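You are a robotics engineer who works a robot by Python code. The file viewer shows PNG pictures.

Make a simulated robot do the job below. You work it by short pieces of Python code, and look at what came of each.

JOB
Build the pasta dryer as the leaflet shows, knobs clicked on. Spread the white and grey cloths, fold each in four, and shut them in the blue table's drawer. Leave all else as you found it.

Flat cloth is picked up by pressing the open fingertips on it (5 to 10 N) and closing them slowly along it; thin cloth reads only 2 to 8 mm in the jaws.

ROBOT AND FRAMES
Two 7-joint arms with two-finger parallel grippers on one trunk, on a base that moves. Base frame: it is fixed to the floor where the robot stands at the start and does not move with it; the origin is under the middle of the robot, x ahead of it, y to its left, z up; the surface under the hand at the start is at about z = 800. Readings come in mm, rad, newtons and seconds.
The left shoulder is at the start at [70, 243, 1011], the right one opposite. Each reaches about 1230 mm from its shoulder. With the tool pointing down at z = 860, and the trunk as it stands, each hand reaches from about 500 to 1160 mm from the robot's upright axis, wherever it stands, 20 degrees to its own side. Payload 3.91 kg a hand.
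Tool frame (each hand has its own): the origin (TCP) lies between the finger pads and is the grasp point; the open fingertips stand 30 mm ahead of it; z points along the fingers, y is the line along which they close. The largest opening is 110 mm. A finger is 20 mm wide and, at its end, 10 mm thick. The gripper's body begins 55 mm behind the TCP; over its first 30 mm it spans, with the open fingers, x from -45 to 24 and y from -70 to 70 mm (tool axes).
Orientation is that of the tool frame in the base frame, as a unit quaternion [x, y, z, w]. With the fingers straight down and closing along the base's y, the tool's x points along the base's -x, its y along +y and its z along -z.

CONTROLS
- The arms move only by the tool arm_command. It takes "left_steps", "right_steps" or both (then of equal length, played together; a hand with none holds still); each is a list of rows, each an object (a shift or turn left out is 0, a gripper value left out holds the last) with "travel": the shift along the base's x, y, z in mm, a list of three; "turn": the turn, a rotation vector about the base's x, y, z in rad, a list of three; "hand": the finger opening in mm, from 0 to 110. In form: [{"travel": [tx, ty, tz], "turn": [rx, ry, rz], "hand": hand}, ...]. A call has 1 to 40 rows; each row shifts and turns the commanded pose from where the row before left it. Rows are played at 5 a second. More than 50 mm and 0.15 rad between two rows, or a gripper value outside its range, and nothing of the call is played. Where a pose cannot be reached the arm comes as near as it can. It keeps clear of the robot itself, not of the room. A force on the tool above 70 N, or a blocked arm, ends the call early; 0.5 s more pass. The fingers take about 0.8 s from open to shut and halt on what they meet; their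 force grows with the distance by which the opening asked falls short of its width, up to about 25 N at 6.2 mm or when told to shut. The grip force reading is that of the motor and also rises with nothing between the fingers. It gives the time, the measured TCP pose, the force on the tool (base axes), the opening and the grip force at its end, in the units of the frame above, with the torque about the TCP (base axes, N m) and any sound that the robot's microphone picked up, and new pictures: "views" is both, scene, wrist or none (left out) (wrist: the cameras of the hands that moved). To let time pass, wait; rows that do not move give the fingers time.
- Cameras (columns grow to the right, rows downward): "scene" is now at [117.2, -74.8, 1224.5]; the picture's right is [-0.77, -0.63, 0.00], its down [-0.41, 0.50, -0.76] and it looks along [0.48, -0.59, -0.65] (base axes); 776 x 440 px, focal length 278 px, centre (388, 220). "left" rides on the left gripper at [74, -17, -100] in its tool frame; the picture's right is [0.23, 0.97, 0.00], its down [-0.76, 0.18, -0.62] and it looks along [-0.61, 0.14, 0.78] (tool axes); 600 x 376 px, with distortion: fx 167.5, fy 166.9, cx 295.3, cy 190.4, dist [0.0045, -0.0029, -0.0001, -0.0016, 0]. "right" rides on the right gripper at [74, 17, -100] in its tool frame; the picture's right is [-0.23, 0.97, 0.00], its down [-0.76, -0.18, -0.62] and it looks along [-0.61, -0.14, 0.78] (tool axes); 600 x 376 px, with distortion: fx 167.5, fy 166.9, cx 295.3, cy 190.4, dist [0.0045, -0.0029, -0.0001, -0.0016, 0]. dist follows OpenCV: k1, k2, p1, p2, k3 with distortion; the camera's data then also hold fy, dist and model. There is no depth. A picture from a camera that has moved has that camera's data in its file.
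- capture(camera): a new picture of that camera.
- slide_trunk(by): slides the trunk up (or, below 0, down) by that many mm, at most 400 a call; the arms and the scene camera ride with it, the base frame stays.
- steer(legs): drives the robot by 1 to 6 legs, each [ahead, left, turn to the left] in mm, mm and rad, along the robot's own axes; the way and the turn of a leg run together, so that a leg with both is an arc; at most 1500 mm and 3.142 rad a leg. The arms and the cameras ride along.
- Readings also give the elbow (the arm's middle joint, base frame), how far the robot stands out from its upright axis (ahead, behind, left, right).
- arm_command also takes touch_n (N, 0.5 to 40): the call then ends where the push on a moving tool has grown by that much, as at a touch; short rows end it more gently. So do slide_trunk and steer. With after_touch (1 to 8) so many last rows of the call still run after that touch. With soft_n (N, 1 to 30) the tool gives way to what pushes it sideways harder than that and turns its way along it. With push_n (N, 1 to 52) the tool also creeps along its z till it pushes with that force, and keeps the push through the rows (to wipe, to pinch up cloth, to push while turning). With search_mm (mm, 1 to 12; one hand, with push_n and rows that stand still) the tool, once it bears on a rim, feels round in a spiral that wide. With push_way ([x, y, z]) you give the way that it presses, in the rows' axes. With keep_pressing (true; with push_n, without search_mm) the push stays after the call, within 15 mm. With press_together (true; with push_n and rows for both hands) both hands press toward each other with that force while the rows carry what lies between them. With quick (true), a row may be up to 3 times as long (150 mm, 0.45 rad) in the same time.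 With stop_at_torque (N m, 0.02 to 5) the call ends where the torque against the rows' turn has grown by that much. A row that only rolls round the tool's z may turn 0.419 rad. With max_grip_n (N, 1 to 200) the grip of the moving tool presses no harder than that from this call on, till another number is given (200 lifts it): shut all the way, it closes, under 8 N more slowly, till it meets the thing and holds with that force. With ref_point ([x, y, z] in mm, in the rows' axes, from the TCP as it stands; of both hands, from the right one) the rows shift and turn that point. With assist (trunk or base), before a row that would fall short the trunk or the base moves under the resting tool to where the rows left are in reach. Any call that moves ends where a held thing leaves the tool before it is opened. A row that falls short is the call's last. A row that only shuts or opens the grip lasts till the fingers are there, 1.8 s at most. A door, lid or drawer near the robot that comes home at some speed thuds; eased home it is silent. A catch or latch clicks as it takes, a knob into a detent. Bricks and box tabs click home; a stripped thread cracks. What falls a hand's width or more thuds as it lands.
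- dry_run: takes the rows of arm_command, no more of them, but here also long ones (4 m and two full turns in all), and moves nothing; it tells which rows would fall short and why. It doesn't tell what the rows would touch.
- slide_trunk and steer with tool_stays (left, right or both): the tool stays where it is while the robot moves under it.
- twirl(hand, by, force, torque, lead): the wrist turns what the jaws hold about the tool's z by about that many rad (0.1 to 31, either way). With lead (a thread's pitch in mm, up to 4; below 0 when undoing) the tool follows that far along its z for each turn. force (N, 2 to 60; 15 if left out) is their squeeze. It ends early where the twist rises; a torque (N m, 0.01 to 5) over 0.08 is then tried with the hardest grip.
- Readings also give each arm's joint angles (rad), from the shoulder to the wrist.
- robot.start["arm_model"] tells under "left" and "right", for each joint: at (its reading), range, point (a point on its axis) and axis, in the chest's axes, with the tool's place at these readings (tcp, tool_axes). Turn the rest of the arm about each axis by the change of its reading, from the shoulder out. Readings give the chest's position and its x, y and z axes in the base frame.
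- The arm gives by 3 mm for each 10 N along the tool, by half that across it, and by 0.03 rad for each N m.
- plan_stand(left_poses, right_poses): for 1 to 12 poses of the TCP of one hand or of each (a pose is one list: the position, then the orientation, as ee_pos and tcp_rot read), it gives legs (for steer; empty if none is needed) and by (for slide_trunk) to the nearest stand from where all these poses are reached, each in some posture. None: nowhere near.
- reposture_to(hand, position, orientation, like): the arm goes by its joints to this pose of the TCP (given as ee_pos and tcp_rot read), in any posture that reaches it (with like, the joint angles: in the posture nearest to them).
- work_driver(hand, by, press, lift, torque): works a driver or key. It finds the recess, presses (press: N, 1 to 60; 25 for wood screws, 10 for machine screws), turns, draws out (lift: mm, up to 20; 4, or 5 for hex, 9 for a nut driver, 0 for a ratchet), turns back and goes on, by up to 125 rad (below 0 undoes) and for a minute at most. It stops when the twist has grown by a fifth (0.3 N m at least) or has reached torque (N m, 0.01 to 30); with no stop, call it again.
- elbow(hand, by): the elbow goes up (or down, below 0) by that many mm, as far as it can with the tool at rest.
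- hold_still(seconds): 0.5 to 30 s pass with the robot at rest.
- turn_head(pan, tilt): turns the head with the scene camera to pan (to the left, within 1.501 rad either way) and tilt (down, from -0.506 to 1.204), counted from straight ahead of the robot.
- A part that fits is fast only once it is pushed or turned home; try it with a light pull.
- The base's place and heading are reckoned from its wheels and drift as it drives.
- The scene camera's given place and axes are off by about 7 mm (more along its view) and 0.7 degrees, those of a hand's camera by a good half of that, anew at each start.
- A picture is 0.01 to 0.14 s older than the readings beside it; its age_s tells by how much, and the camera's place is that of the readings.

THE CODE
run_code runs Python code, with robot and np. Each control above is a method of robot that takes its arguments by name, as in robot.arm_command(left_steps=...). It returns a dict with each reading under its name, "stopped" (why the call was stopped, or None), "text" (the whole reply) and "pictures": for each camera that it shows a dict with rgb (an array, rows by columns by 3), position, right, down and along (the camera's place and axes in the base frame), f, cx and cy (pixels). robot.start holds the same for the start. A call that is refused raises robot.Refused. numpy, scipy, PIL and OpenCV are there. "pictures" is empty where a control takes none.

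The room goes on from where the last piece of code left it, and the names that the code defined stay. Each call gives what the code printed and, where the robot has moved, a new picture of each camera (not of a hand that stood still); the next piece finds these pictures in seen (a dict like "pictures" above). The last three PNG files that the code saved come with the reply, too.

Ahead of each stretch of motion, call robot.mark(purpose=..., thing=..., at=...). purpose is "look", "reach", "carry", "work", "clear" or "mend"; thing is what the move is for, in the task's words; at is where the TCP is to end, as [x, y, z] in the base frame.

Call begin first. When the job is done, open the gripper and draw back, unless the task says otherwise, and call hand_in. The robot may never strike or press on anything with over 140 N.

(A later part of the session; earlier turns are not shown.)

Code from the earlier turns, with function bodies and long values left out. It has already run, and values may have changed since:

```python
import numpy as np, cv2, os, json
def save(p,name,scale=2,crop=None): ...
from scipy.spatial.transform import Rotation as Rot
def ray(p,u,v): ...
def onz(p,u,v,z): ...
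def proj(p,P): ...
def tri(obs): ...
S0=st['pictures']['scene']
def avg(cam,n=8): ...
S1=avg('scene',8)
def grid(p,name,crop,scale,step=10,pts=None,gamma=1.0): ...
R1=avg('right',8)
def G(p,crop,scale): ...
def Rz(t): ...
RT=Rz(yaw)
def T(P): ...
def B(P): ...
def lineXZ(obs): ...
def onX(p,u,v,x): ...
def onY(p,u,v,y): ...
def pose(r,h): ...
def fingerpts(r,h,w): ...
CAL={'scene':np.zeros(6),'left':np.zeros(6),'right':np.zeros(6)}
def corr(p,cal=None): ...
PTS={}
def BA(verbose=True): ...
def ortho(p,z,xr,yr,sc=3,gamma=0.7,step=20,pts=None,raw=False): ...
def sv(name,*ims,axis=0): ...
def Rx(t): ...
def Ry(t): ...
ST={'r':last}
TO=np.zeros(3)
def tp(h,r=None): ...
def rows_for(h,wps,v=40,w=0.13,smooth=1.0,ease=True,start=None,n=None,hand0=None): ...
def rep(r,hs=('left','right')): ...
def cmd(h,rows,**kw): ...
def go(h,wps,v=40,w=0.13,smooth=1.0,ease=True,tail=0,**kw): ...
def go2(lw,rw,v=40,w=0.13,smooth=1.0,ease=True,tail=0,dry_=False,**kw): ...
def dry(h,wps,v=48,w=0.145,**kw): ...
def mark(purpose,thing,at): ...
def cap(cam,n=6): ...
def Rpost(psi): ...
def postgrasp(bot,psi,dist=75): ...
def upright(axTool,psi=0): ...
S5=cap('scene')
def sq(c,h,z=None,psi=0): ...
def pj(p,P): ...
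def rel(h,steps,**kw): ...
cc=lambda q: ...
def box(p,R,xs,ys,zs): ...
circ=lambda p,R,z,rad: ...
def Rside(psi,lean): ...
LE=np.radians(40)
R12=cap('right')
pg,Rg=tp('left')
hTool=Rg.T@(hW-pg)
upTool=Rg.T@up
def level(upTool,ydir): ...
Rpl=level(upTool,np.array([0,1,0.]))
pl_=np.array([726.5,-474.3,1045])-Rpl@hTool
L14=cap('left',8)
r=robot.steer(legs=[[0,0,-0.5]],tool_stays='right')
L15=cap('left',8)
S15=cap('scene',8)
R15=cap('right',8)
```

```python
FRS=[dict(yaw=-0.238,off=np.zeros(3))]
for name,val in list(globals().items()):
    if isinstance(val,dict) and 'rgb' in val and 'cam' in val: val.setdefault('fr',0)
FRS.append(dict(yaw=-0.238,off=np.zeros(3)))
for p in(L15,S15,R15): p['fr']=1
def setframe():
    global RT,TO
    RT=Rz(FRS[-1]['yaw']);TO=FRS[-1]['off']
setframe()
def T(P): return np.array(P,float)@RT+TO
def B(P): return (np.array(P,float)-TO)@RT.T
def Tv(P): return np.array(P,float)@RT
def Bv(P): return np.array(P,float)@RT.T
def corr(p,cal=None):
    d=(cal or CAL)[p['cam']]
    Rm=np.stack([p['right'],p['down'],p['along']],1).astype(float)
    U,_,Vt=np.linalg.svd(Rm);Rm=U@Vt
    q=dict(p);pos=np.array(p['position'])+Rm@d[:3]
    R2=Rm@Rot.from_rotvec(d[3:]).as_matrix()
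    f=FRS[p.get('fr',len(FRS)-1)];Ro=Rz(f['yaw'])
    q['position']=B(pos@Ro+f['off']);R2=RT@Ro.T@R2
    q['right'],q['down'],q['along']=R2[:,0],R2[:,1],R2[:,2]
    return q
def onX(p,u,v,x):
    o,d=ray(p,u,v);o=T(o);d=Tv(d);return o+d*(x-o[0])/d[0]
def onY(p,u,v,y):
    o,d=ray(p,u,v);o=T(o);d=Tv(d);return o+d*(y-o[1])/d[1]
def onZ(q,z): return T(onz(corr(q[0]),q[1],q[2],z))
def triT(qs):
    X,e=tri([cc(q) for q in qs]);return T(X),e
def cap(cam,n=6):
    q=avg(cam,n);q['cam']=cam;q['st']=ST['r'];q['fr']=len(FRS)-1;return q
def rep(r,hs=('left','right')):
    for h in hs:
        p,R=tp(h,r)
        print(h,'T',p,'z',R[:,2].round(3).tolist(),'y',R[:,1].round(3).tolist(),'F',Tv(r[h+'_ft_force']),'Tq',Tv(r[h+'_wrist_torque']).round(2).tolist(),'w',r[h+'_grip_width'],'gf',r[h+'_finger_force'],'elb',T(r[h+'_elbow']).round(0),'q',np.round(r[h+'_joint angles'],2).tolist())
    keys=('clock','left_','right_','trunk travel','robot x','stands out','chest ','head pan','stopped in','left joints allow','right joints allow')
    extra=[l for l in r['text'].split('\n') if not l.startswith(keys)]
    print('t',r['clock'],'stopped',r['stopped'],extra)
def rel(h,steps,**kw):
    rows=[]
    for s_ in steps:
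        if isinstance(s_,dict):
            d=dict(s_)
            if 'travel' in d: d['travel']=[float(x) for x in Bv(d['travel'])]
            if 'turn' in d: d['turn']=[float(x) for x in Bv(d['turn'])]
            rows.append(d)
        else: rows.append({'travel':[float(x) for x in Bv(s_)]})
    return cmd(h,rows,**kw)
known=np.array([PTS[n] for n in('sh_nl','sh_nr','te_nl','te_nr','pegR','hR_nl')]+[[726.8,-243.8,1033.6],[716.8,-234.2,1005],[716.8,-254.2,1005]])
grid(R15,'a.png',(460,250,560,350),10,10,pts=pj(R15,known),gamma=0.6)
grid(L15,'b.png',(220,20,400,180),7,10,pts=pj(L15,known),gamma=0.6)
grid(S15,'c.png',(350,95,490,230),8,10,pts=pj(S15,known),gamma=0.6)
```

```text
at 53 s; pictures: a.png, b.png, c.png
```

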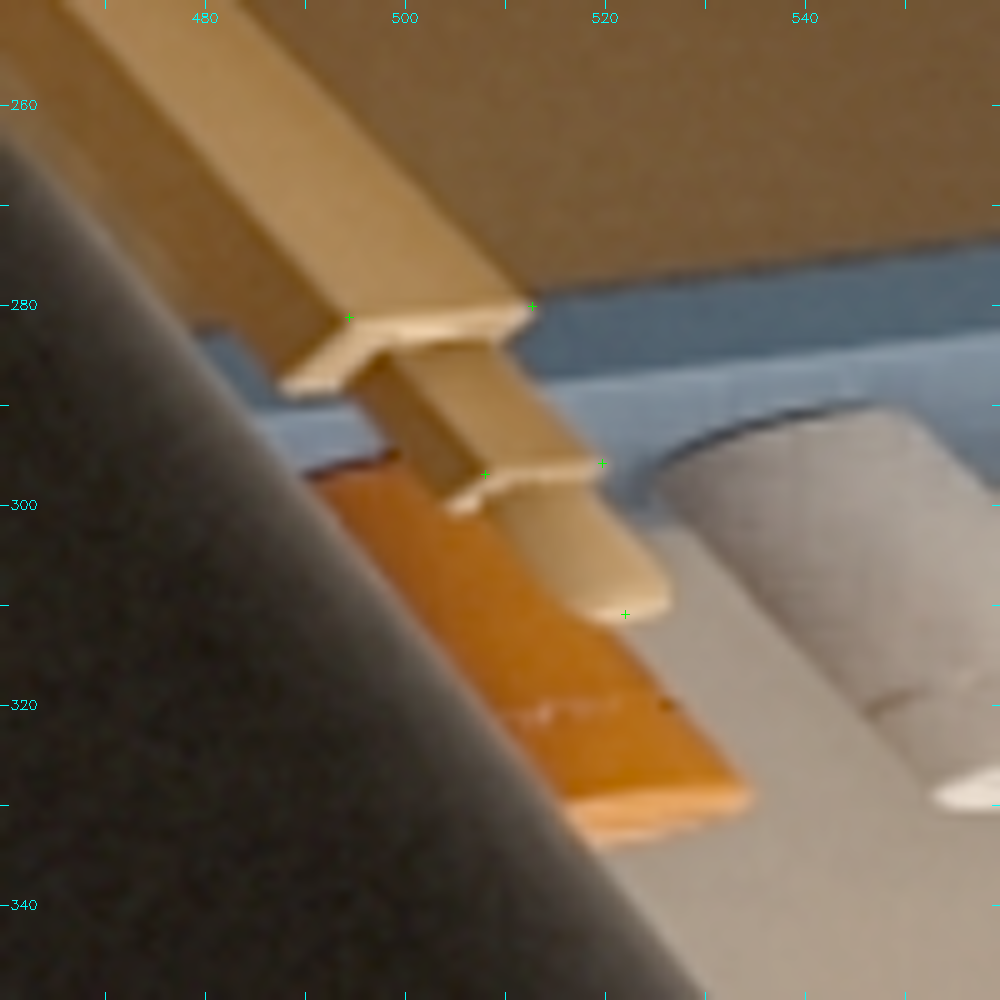

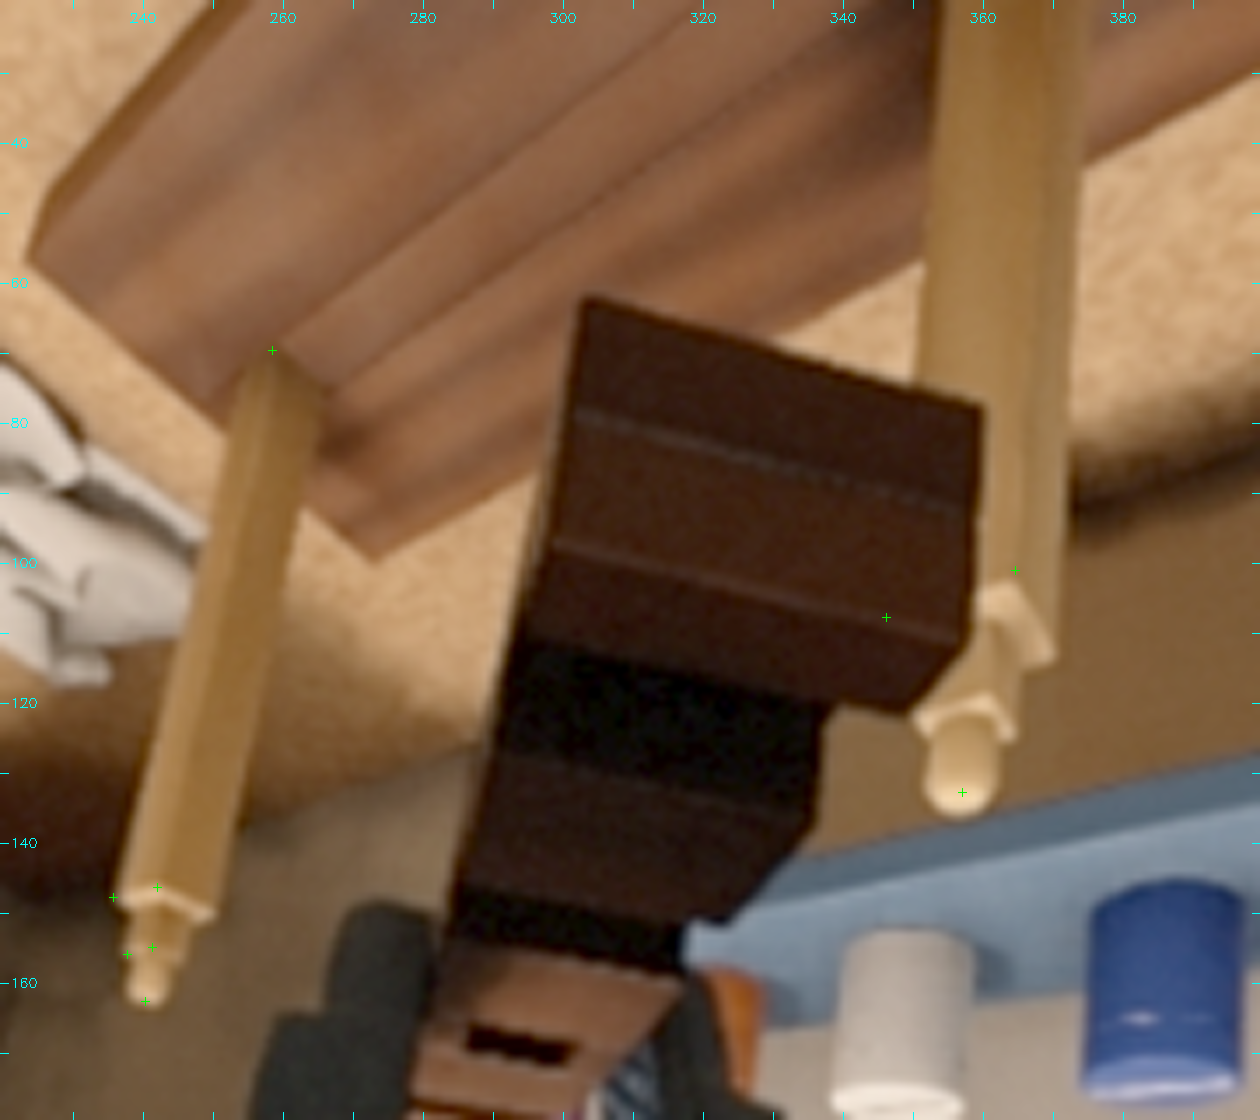

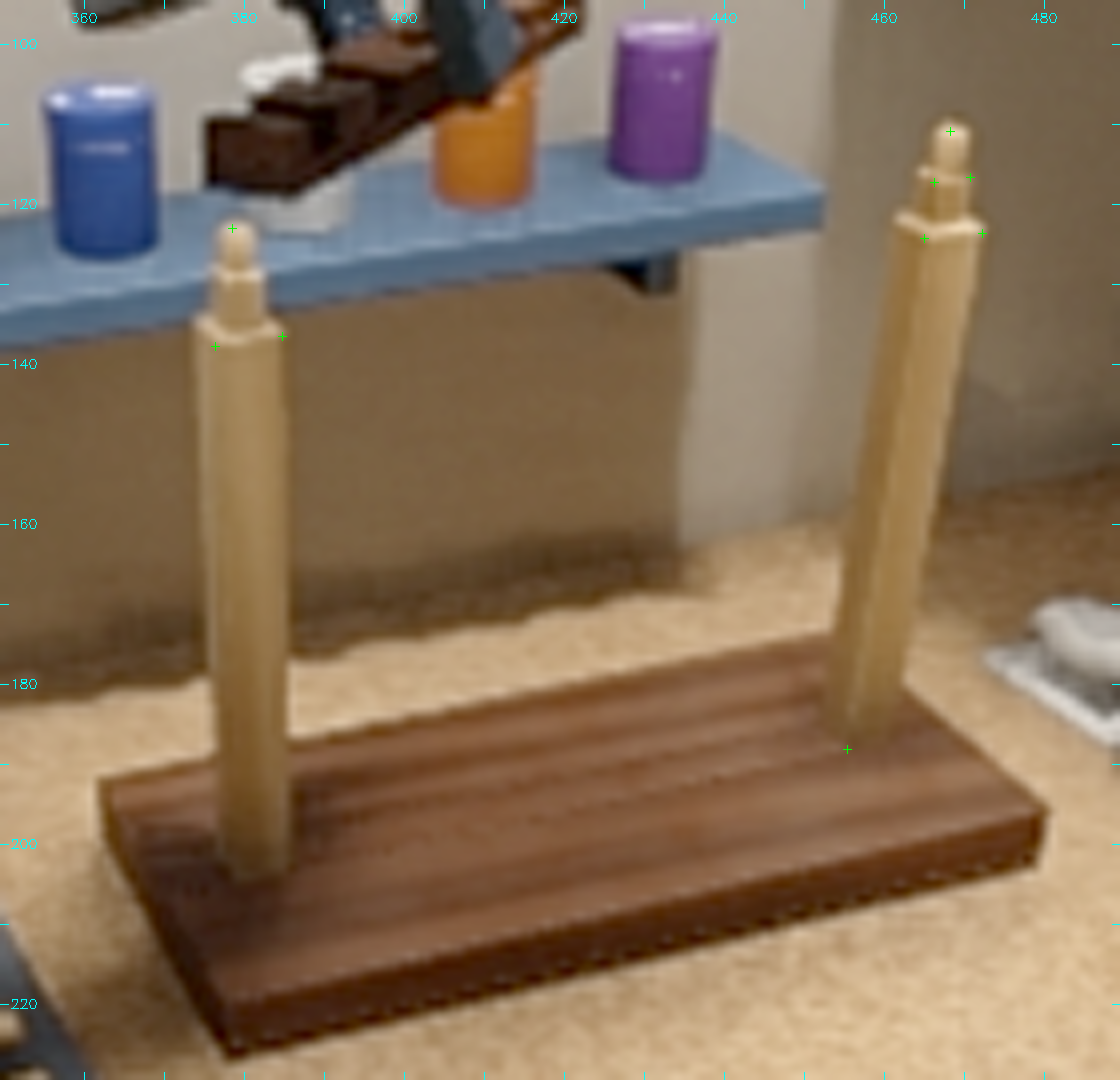

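```python
pl_=np.array([728.3,-474.6,1039])-Rpl@hTool;print(pl_)
path=[(pl_+[-12,40,28],Rpl),(pl_,Rpl)]
dry('left',path+[(pl_-[0,0,40],Rpl)])
mark('carry','first crossbar',pl_-[0,0,34])
r=go('left',path,tail=1)
L16=cap('left',8);S16=cap('scene',8);R16=cap('right',8)
p,R=tp('left');hb=p+R@hTool;print(hb)
def barpts(hb,R):
    u=R@upTool;y=R[:,1];x=np.cross(y,u)
    return np.array([hb+x*a+y*b+u*c for a in(-78,78) for b in(-12,12) for c in(0,16)]+[hb+x*a+y*b for a in(-6,6) for b in(-12,12)])
P=np.concatenate([barpts(hb,R),known[:5]])
grid(R16,'a.png',(440,260,600,376),8,10,pts=pj(R16,P),gamma=0.5)
grid(L16,'b.png',(240,40,380,200),7,10,pts=pj(L16,P),gamma=0.45)
grid(S16,'c.png',(430,70,520,150),12,10,pts=pj(S16,P),gamma=0.5)
```

```text
[ 715.9 -474.6 1069.9]
9 every row is in reach
left T [ 715.3 -474.2 1070.5] z [0.64, -0.001, -0.768] y [0.001, 1.0, -0.001] F [ 0.3 -0.2 -0.3] Tq [0.01, 0.02, 0.02] w 23.5 gf 25.6 elb [ 589.   36. 1238.] q [2.02, -0.03, -1.71, 1.4, 1.34, -1.57, 1.67]
t 55.1 stopped None []
[ 727.7 -474.3 1039.6]
at 55 s; pictures: scene, left, a.png, b.png, c.png
```

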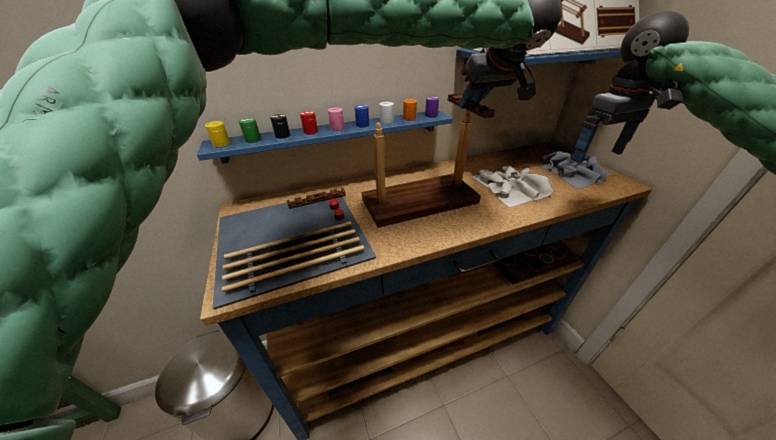

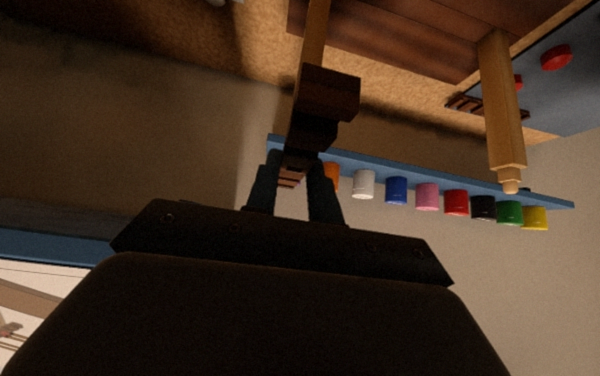

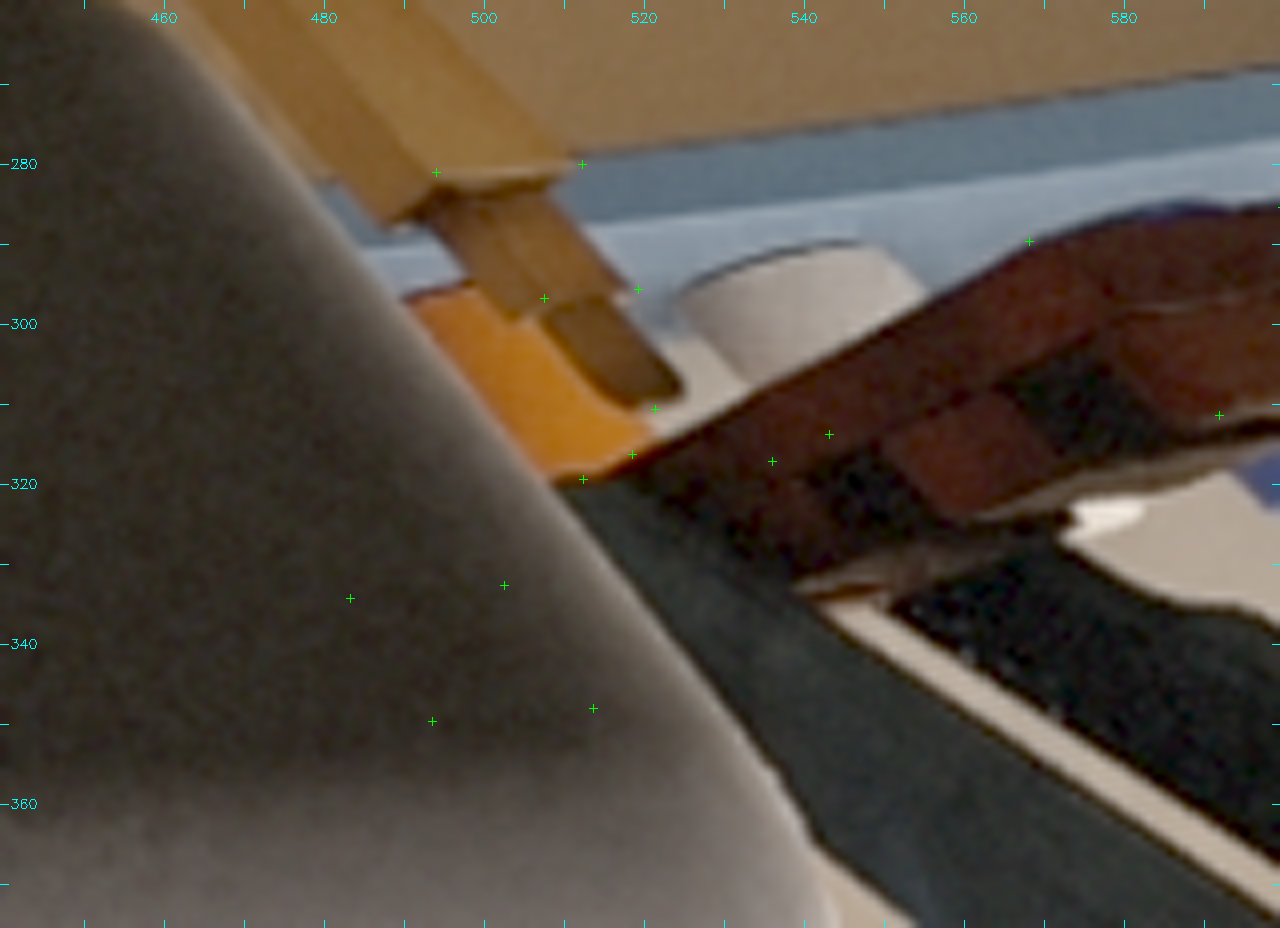

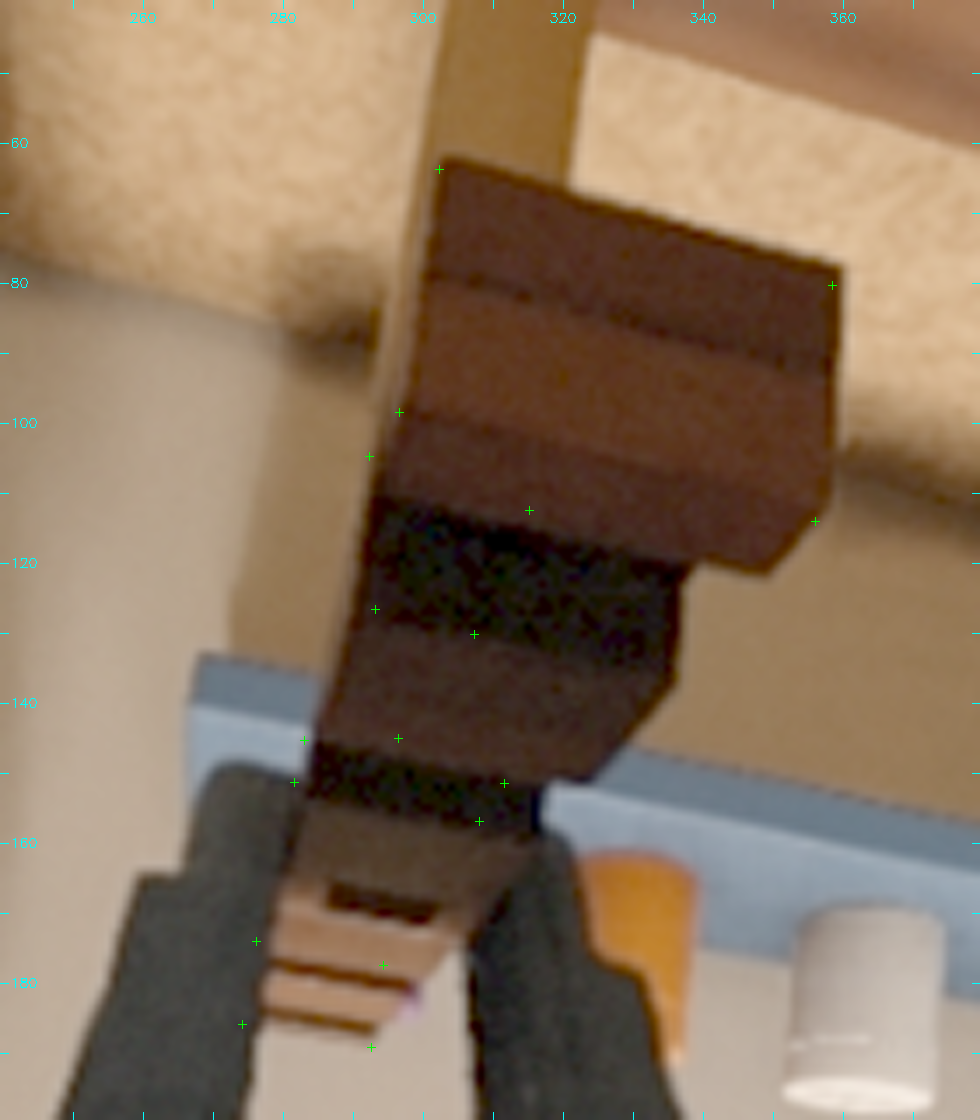

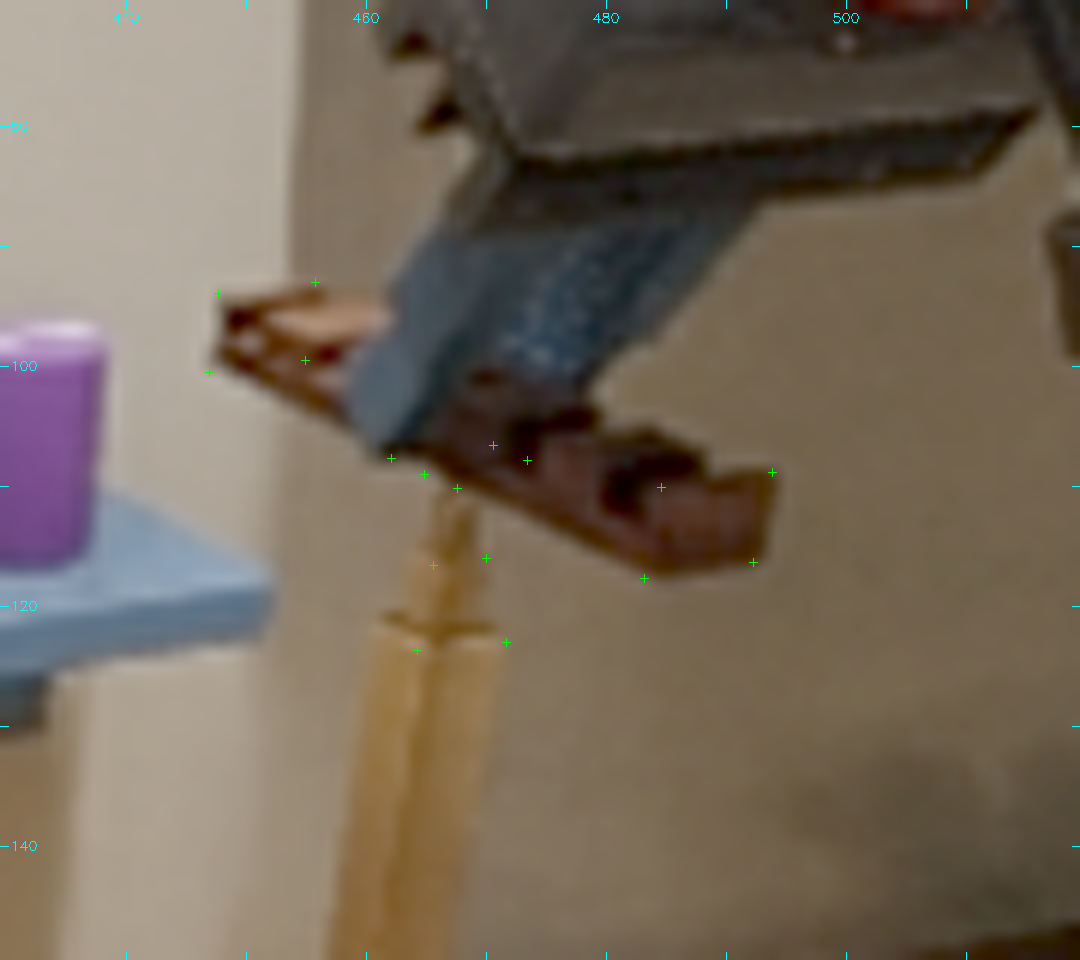

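```python
mark('work','first crossbar',pl_-[0,0,34])
r=rel('left',[[0.7,-0.2,-3]]+[[0,0,-3]]*12,touch_n=5)
p,R=tp('left');print(p+R@hTool)
R17=cap('right',8)
grid(R17,'a.png',(440,240,600,356),8,10,gamma=0.5)
```

```text
left T [ 716.4 -474.8 1053.1] z [0.638, 0.0, -0.77] y [0.0, 1.0, 0.001] F [ 0.3 -0.  -0.2] Tq [-0.01, 0.03, 0.0] w 23.5 gf 25.2 elb [ 594.   35. 1228.] q [2.0, -0.03, -1.71, 1.4, 1.32, -1.56, 1.68]
t 57.1 stopped stopped in row 8 (left hand): the force on the tool changed by as much as was asked; the commanded pose now lies on the row's line, as far along as the tool got []
[ 728.8 -474.8 1022.2]
at 57 s; pictures: scene, left, a.png
```

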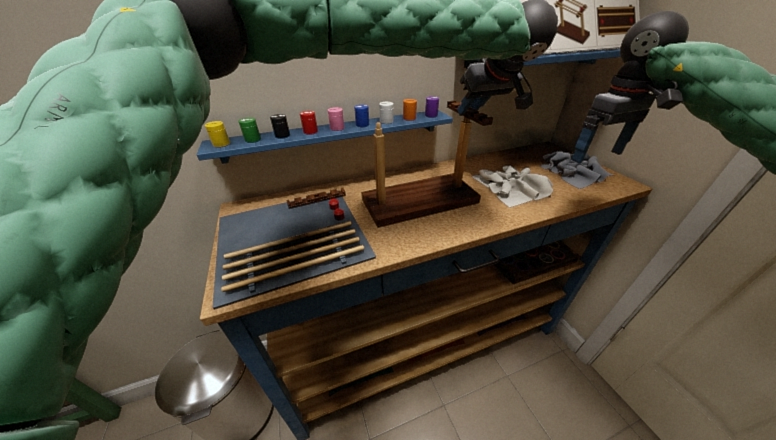

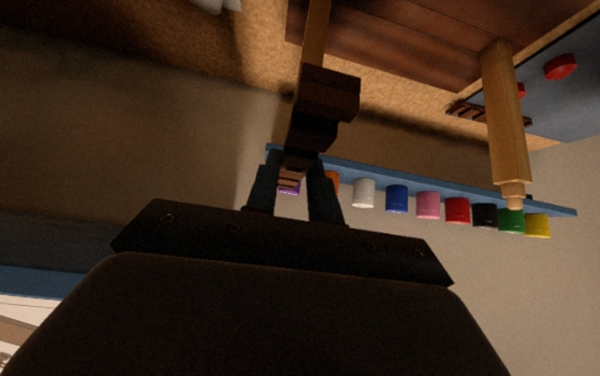

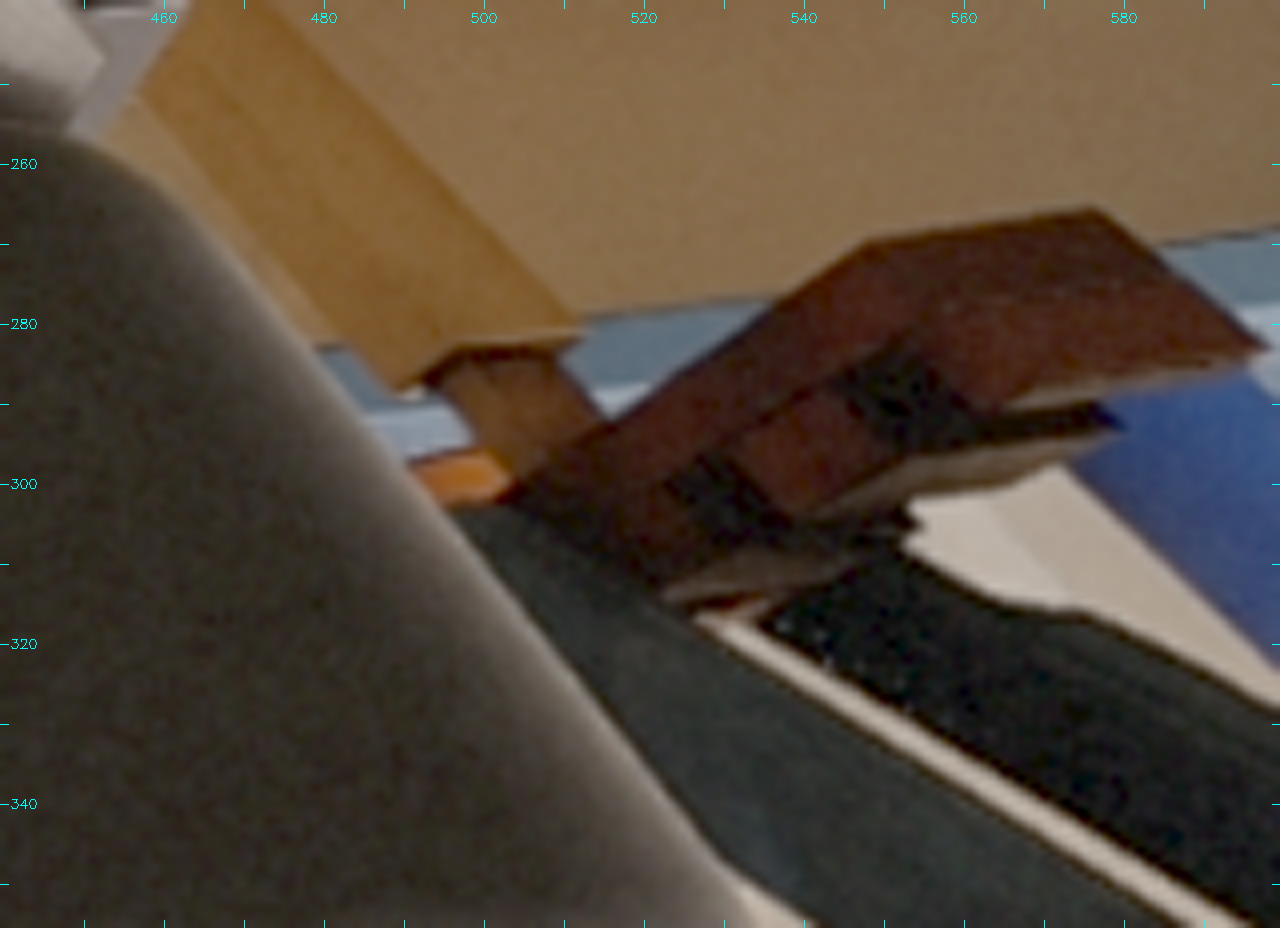

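```python
r=rel('left',[[0,0,0]]*5,push_n=10,push_way=[0,0,-1],search_mm=3)
p,R=tp('left');print(p+R@hTool)
R17=cap('right',8);L17=cap('left')
grid(R17,'a.png',(440,240,600,356),8,10,gamma=0.5)
```

```text
left T [ 716.  -476.9 1053. ] z [0.643, -0.003, -0.765] y [0.01, 1.0, 0.005] F [0.3 0.2 7.9] Tq [0.08, 0.02, 0.04] w 23.5 gf 25.0 elb [ 600.   32. 1211.] q [1.96, -0.03, -1.67, 1.4, 1.27, -1.6, 1.66]
t 74.2 stopped None ['the left tool went since the first touch: [-0.6, -2.5, 0.0]']
[ 728.6 -476.9 1022.1]
at 74 s; pictures: scene, a.png
```

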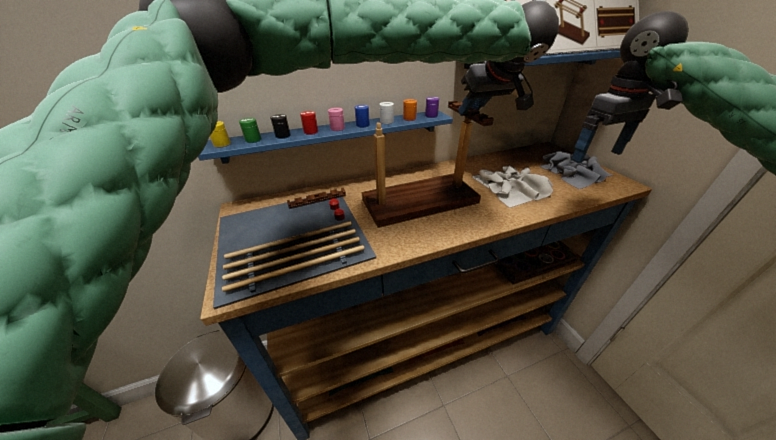

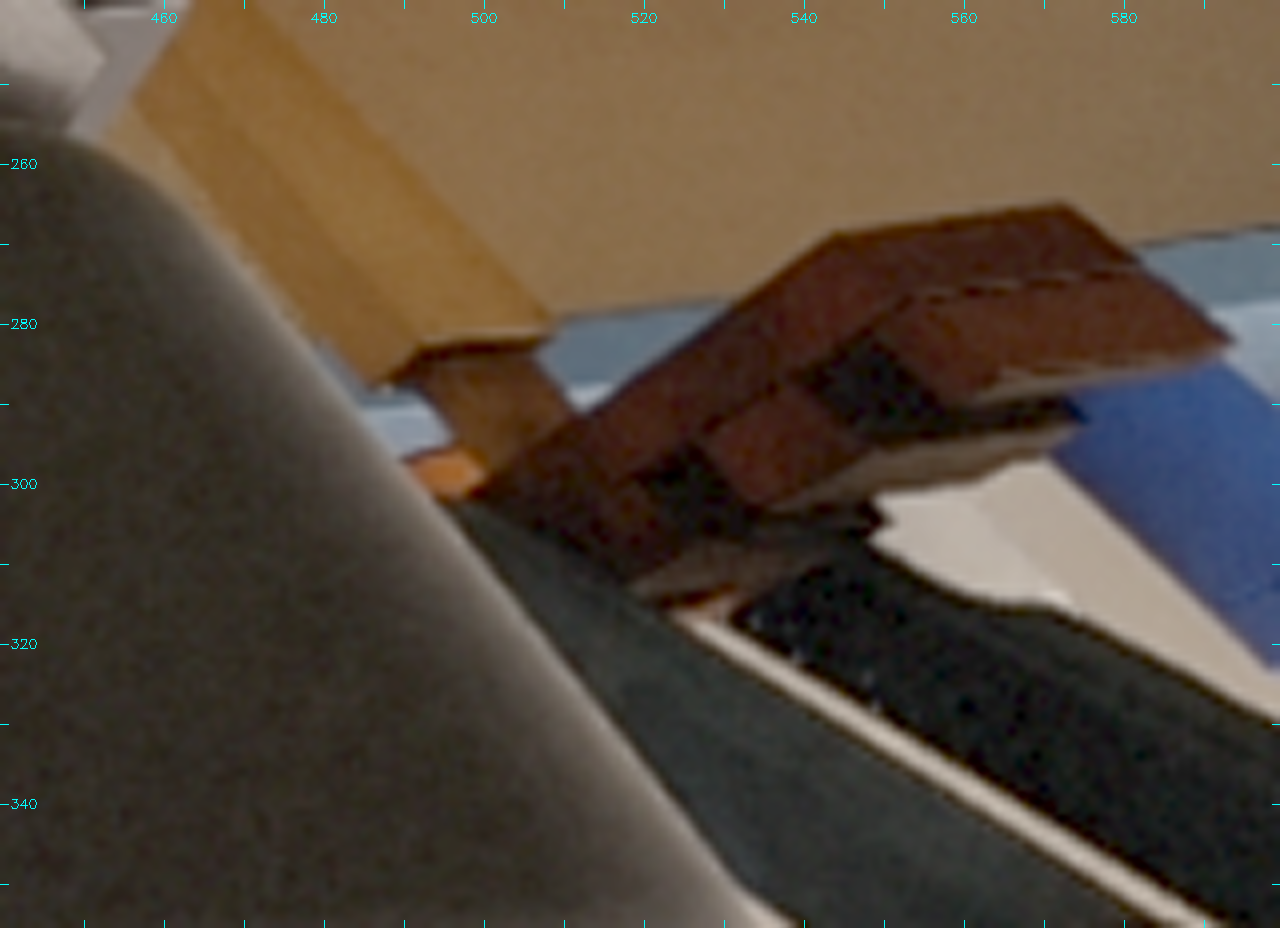

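```python
def ft(h,n=1,sec=0.5):
    r=robot.hold_still(seconds=sec);ST['r']=r
    return Tv(r[h+'_ft_force']),Tv(r[h+'_wrist_torque'])
F1,T1=ft('left');print(F1,T1.round(3).tolist())
mark('mend','first crossbar',[716.5,-474.6,1055])
p,R=tp('left')
r=rel('left',[[0,1.0,3.0],[0,1.3,1.0],[0,0,0],[0,0,0]])
F0,T0=Tv(r['left_ft_force']),Tv(r['left_wrist_torque'])
p,R=tp('left');hb=p+R@hTool;print(hb,T0.round(3).tolist())
R18=cap('right',10);L18=cap('left',10);S18=cap('scene',10)
P=np.concatenate([barpts(hb,R),known[:4]])
grid(R18,'a.png',(470,255,600,325),10,10,pts=pj(R18,P),gamma=0.5)
grid(L18,'b.png',(260,140,340,200),14,10,gamma=0.45)
grid(L18,'c.png',(270,0,380,130),8,10,pts=pj(L18,np.concatenate([barpts(hb,R)]+[sq([727.5,-474.4,z],10) for z in(925,950,975,1005)])),gamma=0.45)
```

```text
[0.2 0.3 7.8] [0.073, -0.003, 0.03]
left T [ 716.6 -474.9 1053.5] z [0.64, -0.004, -0.768] y [0.004, 1.0, -0.002] F [ 0.5 -0.3 -0.4] Tq [0.02, 0.04, 0.02] w 23.5 gf 24.5 elb [ 602.   36. 1210.] q [1.96, -0.02, -1.66, 1.4, 1.27, -1.6, 1.67]
t 75.6 stopped None []
[ 729.  -475.1 1022.6] [0.022, 0.036, 0.02]
at 76 s; pictures: scene, a.png, b.png, c.png
```

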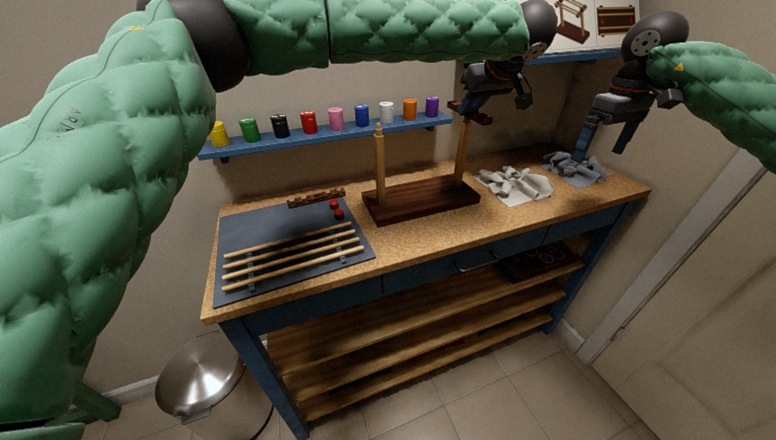

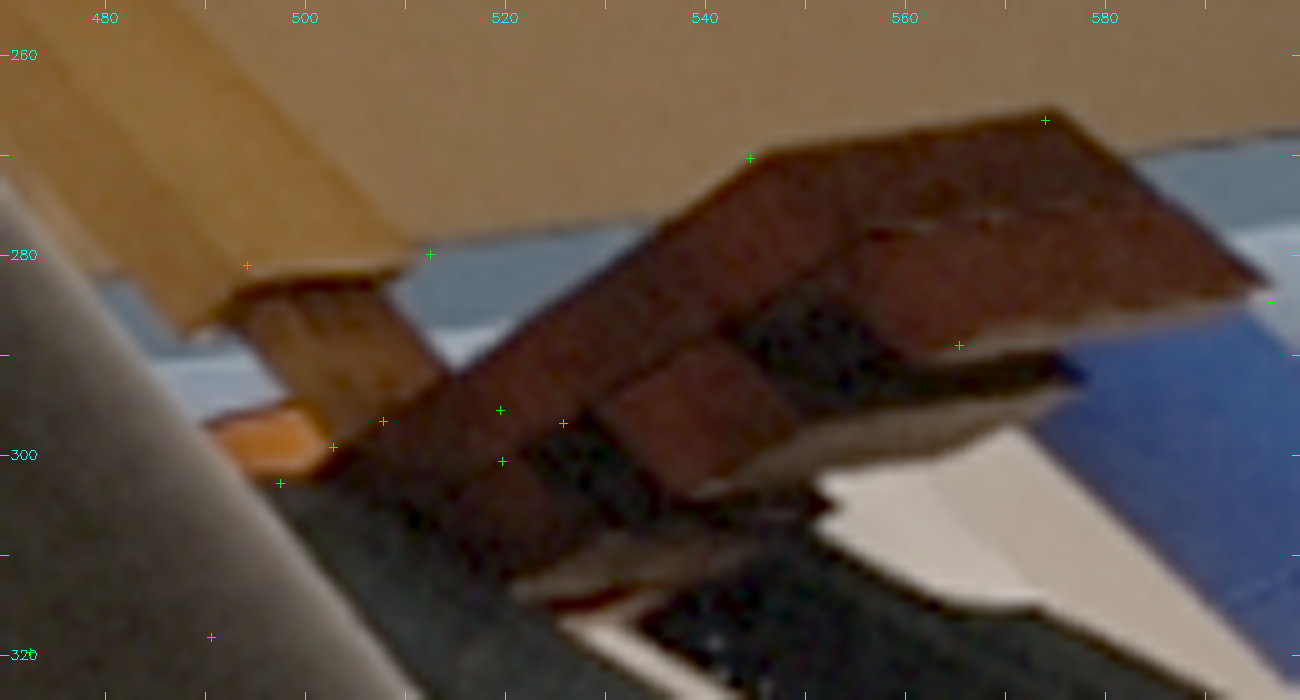

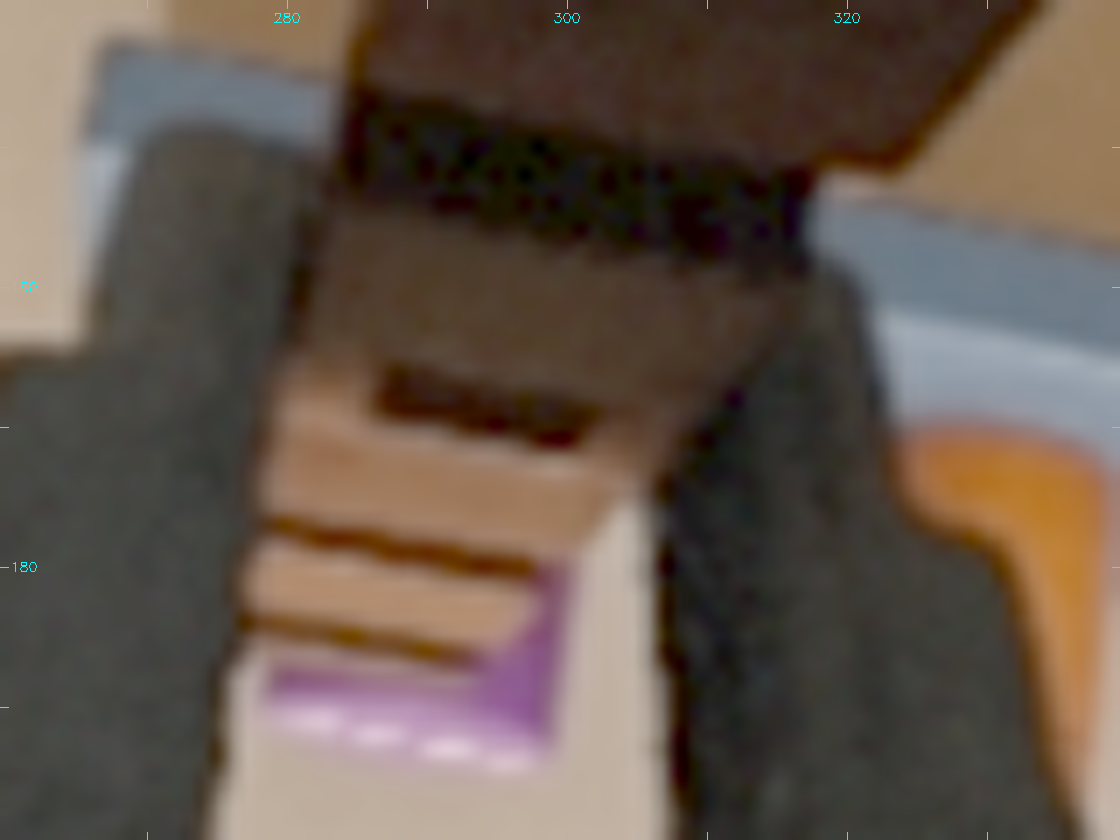

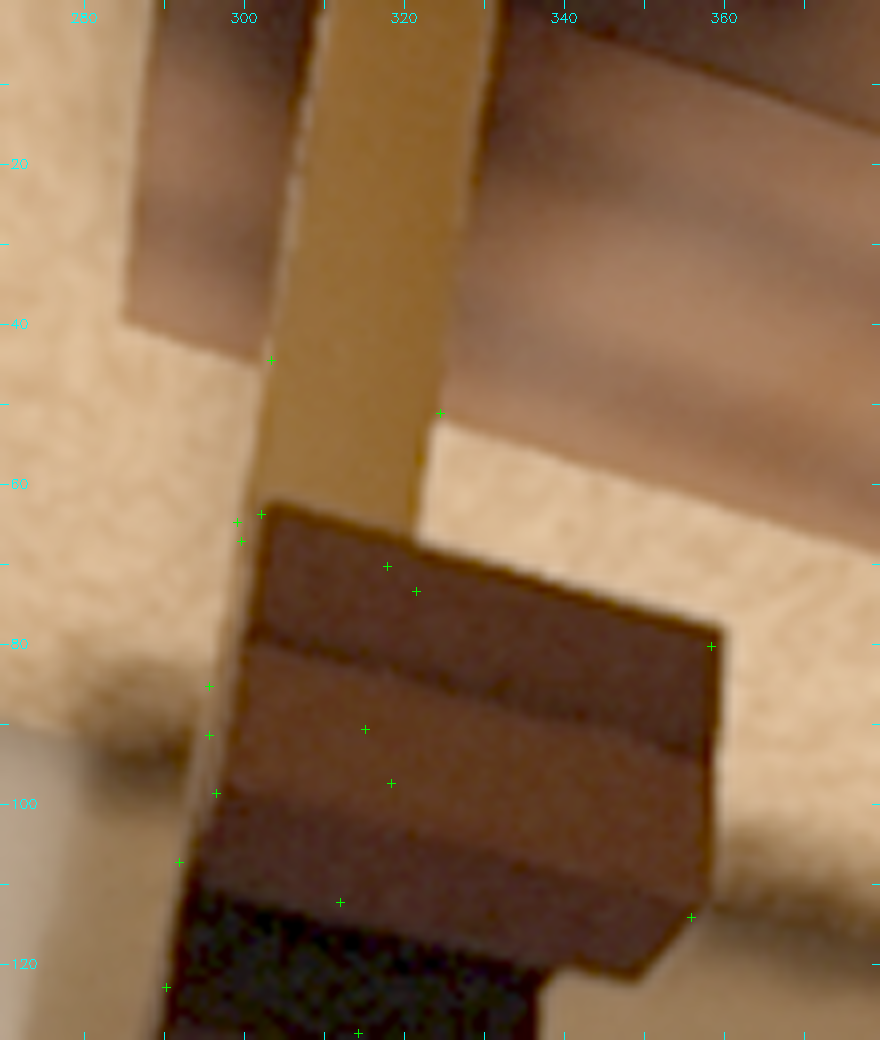

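```python
from scipy.ndimage import map_coordinates
def edge(p,P0,P1,rng=3.0,n=24,ch=None):
    # returns signed px offset (along left normal) of the strongest edge near the projected segment, and sensitivities per mm
    Pm=np.linspace(P0,P1,n);uv=pj(p,Pm);d=uv[-1]-uv[0];d/=np.linalg.norm(d);nr=np.array([-d[1],d[0]])
    ts=np.arange(-rng,rng+0.01,0.1);im=p['rgb'].astype(float)**1.0
    prof=np.stack([np.mean([map_coordinates(im[...,c],[uv[i,1]+ts*nr[1],uv[i,0]+ts*nr[0]],order=3,prefilter=True) for i in range(n)],0) for c in range(3)],1) if False else None
    U=uv[:,0][:,None]+ts*nr[0];V=uv[:,1][:,None]+ts*nr[1]
    prof=np.stack([map_coordinates(im[...,c],[V,U],order=3).mean(0) for c in range(3)],1)
    g=np.linalg.norm(np.gradient(prof,axis=0),axis=1);i=int(np.argmax(g))
    w=np.where((g>0.5*g[i])&(abs(ts-ts[i])<1.5),g,0);t=(w*ts).sum()/w.sum()
    mid=(np.array(P0)+np.array(P1))/2
    J=np.array([(pj(p,mid+e)-pj(p,mid))@nr for e in np.eye(3)])
    return round(float(t),2),J.round(2).tolist(),round(float(g[i]*10),1)
c0=np.array([727.5,-474.4,0])
for nm,p in(('R15',R15),('R16',R16),('R17',R17),('R18',R18)):
    print(nm,'post nl edge lo',edge(p,c0+[-10,10,930],c0+[-10,10,960],5),'hi',edge(p,c0+[-10,10,965],c0+[-10,10,998],5),'fr',edge(p,c0+[10,-10,995],c0+[10,-10,1003],5))
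for nm,p in(('L16',L16),('L17',L17),('L18',L18)):
    print(nm,'nl lo',edge(p,c0+[-10,10,860],c0+[-10,10,895]),'hi',edge(p,c0+[-10,10,900],c0+[-10,10,930]),'fr',edge(p,c0+[10,-10,950],c0+[10,-10,985]))
for nm,p in(('S15',S15),('S16',S16),('S18',S18)):
    print(nm,'fl',edge(p,c0+[10,10,940],c0+[10,10,995]),'nr',edge(p,c0+[-10,-10,940],c0+[-10,-10,995]))
for nm,p in(('R16',R16),('R17',R17),('R18',R18)):
    pp,R=tp('left',p['st']);hb=pp+R@hTool;u=R@upTool;y=R[:,1];x=np.cross(y,u)
    print(nm,hb,'side bottom',edge(p,hb-70*x-12*y,hb-35*x-12*y),'end bottom',edge(p,hb-78*x-9*y,hb-78*x+9*y),'end left',edge(p,hb-78*x+12*y+2*u,hb-78*x+12*y+14*u))
```

```text
R15 post nl edge lo (0.3, [0.47, -0.6, -0.0], 54.7) hi (0.39, [0.53, -0.68, -0.0], 42.6) fr (3.22, [0.46, -0.7, 0.0], 37.9)
R16 post nl edge lo (0.84, [0.47, -0.6, -0.0], 9.7) hi (0.79, [0.53, -0.68, -0.0], 12.2) fr (3.13, [0.46, -0.7, 0.0], 33.3)
R17 post nl edge lo (1.54, [0.47, -0.6, -0.0], 5.9) hi (1.94, [0.53, -0.68, -0.0], 10.8) fr (2.93, [0.46, -0.7, 0.0], 38.1)
R18 post nl edge lo (0.91, [0.47, -0.6, -0.0], 8.7) hi (0.81, [0.53, -0.68, -0.0], 12.5) fr (3.3, [0.46, -0.7, 0.0], 34.4)
L16 nl lo (-0.25, [0.2, -0.97, 0.0], 16.4) hi (0.22, [0.21, -1.02, 0.0], 3.2) fr (-1.03, [0.04, -1.01, -0.0], 19.5)
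L17 nl lo (0.51, [0.22, -1.0, 0.0], 21.7) hi (1.56, [0.23, -1.05, 0.0], 24.5) fr (1.05, [0.05, -1.04, -0.0], 20.3)
L18 nl lo (-0.1, [0.21, -1.0, 0.0], 26.9) hi (0.45, [0.22, -1.05, 0.0], 20.5) fr (-0.78, [0.04, -1.04, -0.0], 23.1)
S15 fl (0.64, [-0.23, -0.32, 0.0], 15.2) nr (0.11, [-0.24, -0.32, -0.0], 58.9)
S16 fl (0.61, [-0.22, -0.32, -0.0], 27.4) nr (-0.01, [-0.24, -0.32, 0.0], 6.8)
S18 fl (0.69, [-0.22, -0.32, -0.0], 26.1) nr (-0.04, [-0.24, -0.32, -0.0], 7.2)
code49:10: RuntimeWarning: invalid value encountered in scalar divide
  w=np.where((g>0.5*g[i])&(abs(ts-ts[i])<1.5),g,0);t=(w*ts).sum()/w.sum()
R16 [ 727.7 -474.3 1039.6] side bottom (-0.09, [-0.0, -0.45, -1.63], 104.3) end bottom (-1.97, [0.38, 0.0, 1.44], 59.4) end left (nan, [1.07, -1.01, 0.0], 0.0)
R17 [ 728.6 -476.9 1022.1] side bottom (-0.34, [-0.0, -0.55, -1.45], 58.5) end bottom (-0.99, [0.44, -0.01, 1.22], 52.1) end left (-2.14, [0.98, -0.93, -0.0], 56.5)
R18 [ 729.  -475.1 1022.6] side bottom (-0.24, [-0.0, -0.54, -1.45], 62.7) end bottom (-1.0, [0.43, 0.0, 1.24], 45.4) end left (-1.85, [0.98, -0.93, 0.0], 60.5)
at 76 s; pictures: none, as the robot has not moved
```

```python
mark('work','first crossbar',[715.6,-474.3,1036])
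r=rel('left',[[-1.1,0.7,0.3],[0,0,0],[0,0,-1.5]]+[[0,0,-2.5]]*8,touch_n=6)
p,R=tp('left');print(p+R@hTool)
```

```text
left T [ 715.2 -474.  1038. ] z [0.643, 0.0, -0.766] y [0.002, 1.0, 0.002] F [ 0.5 -0.1  2.4] Tq [0.03, 0.02, 0.01] w 23.5 gf 25.1 elb [ 605.   36. 1202.] q [1.94, -0.02, -1.67, 1.42, 1.25, -1.6, 1.69]
t 78.4 stopped stopped in row 11 (left hand): the force on the tool changed by as much as was asked; the commanded pose now lies on the row's line, as far along as the tool got []
[ 727.7 -474.  1007.1]
at 78 s; pictures: scene, left
```

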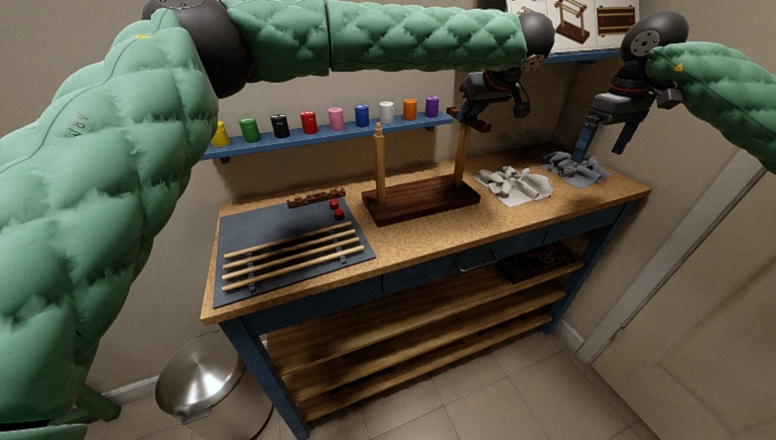

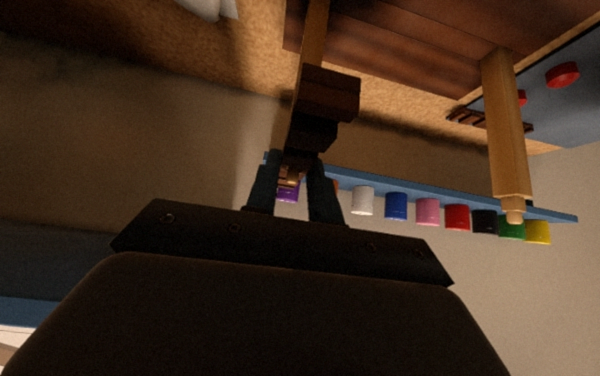

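```python
L19=cap('left',10);R19=cap('right',10);S19=cap('scene',10)
grid(R19,'a.png',(460,240,600,320),9,10,gamma=0.5)
grid(L19,'b.png',(440,40,600,240),6,10,gamma=0.55)
sv('c.png',ortho(L14,823.5,(690,860),(-190,20),5,gamma=0.55))
```

```text
at 78 s; pictures: a.png, b.png, c.png
```

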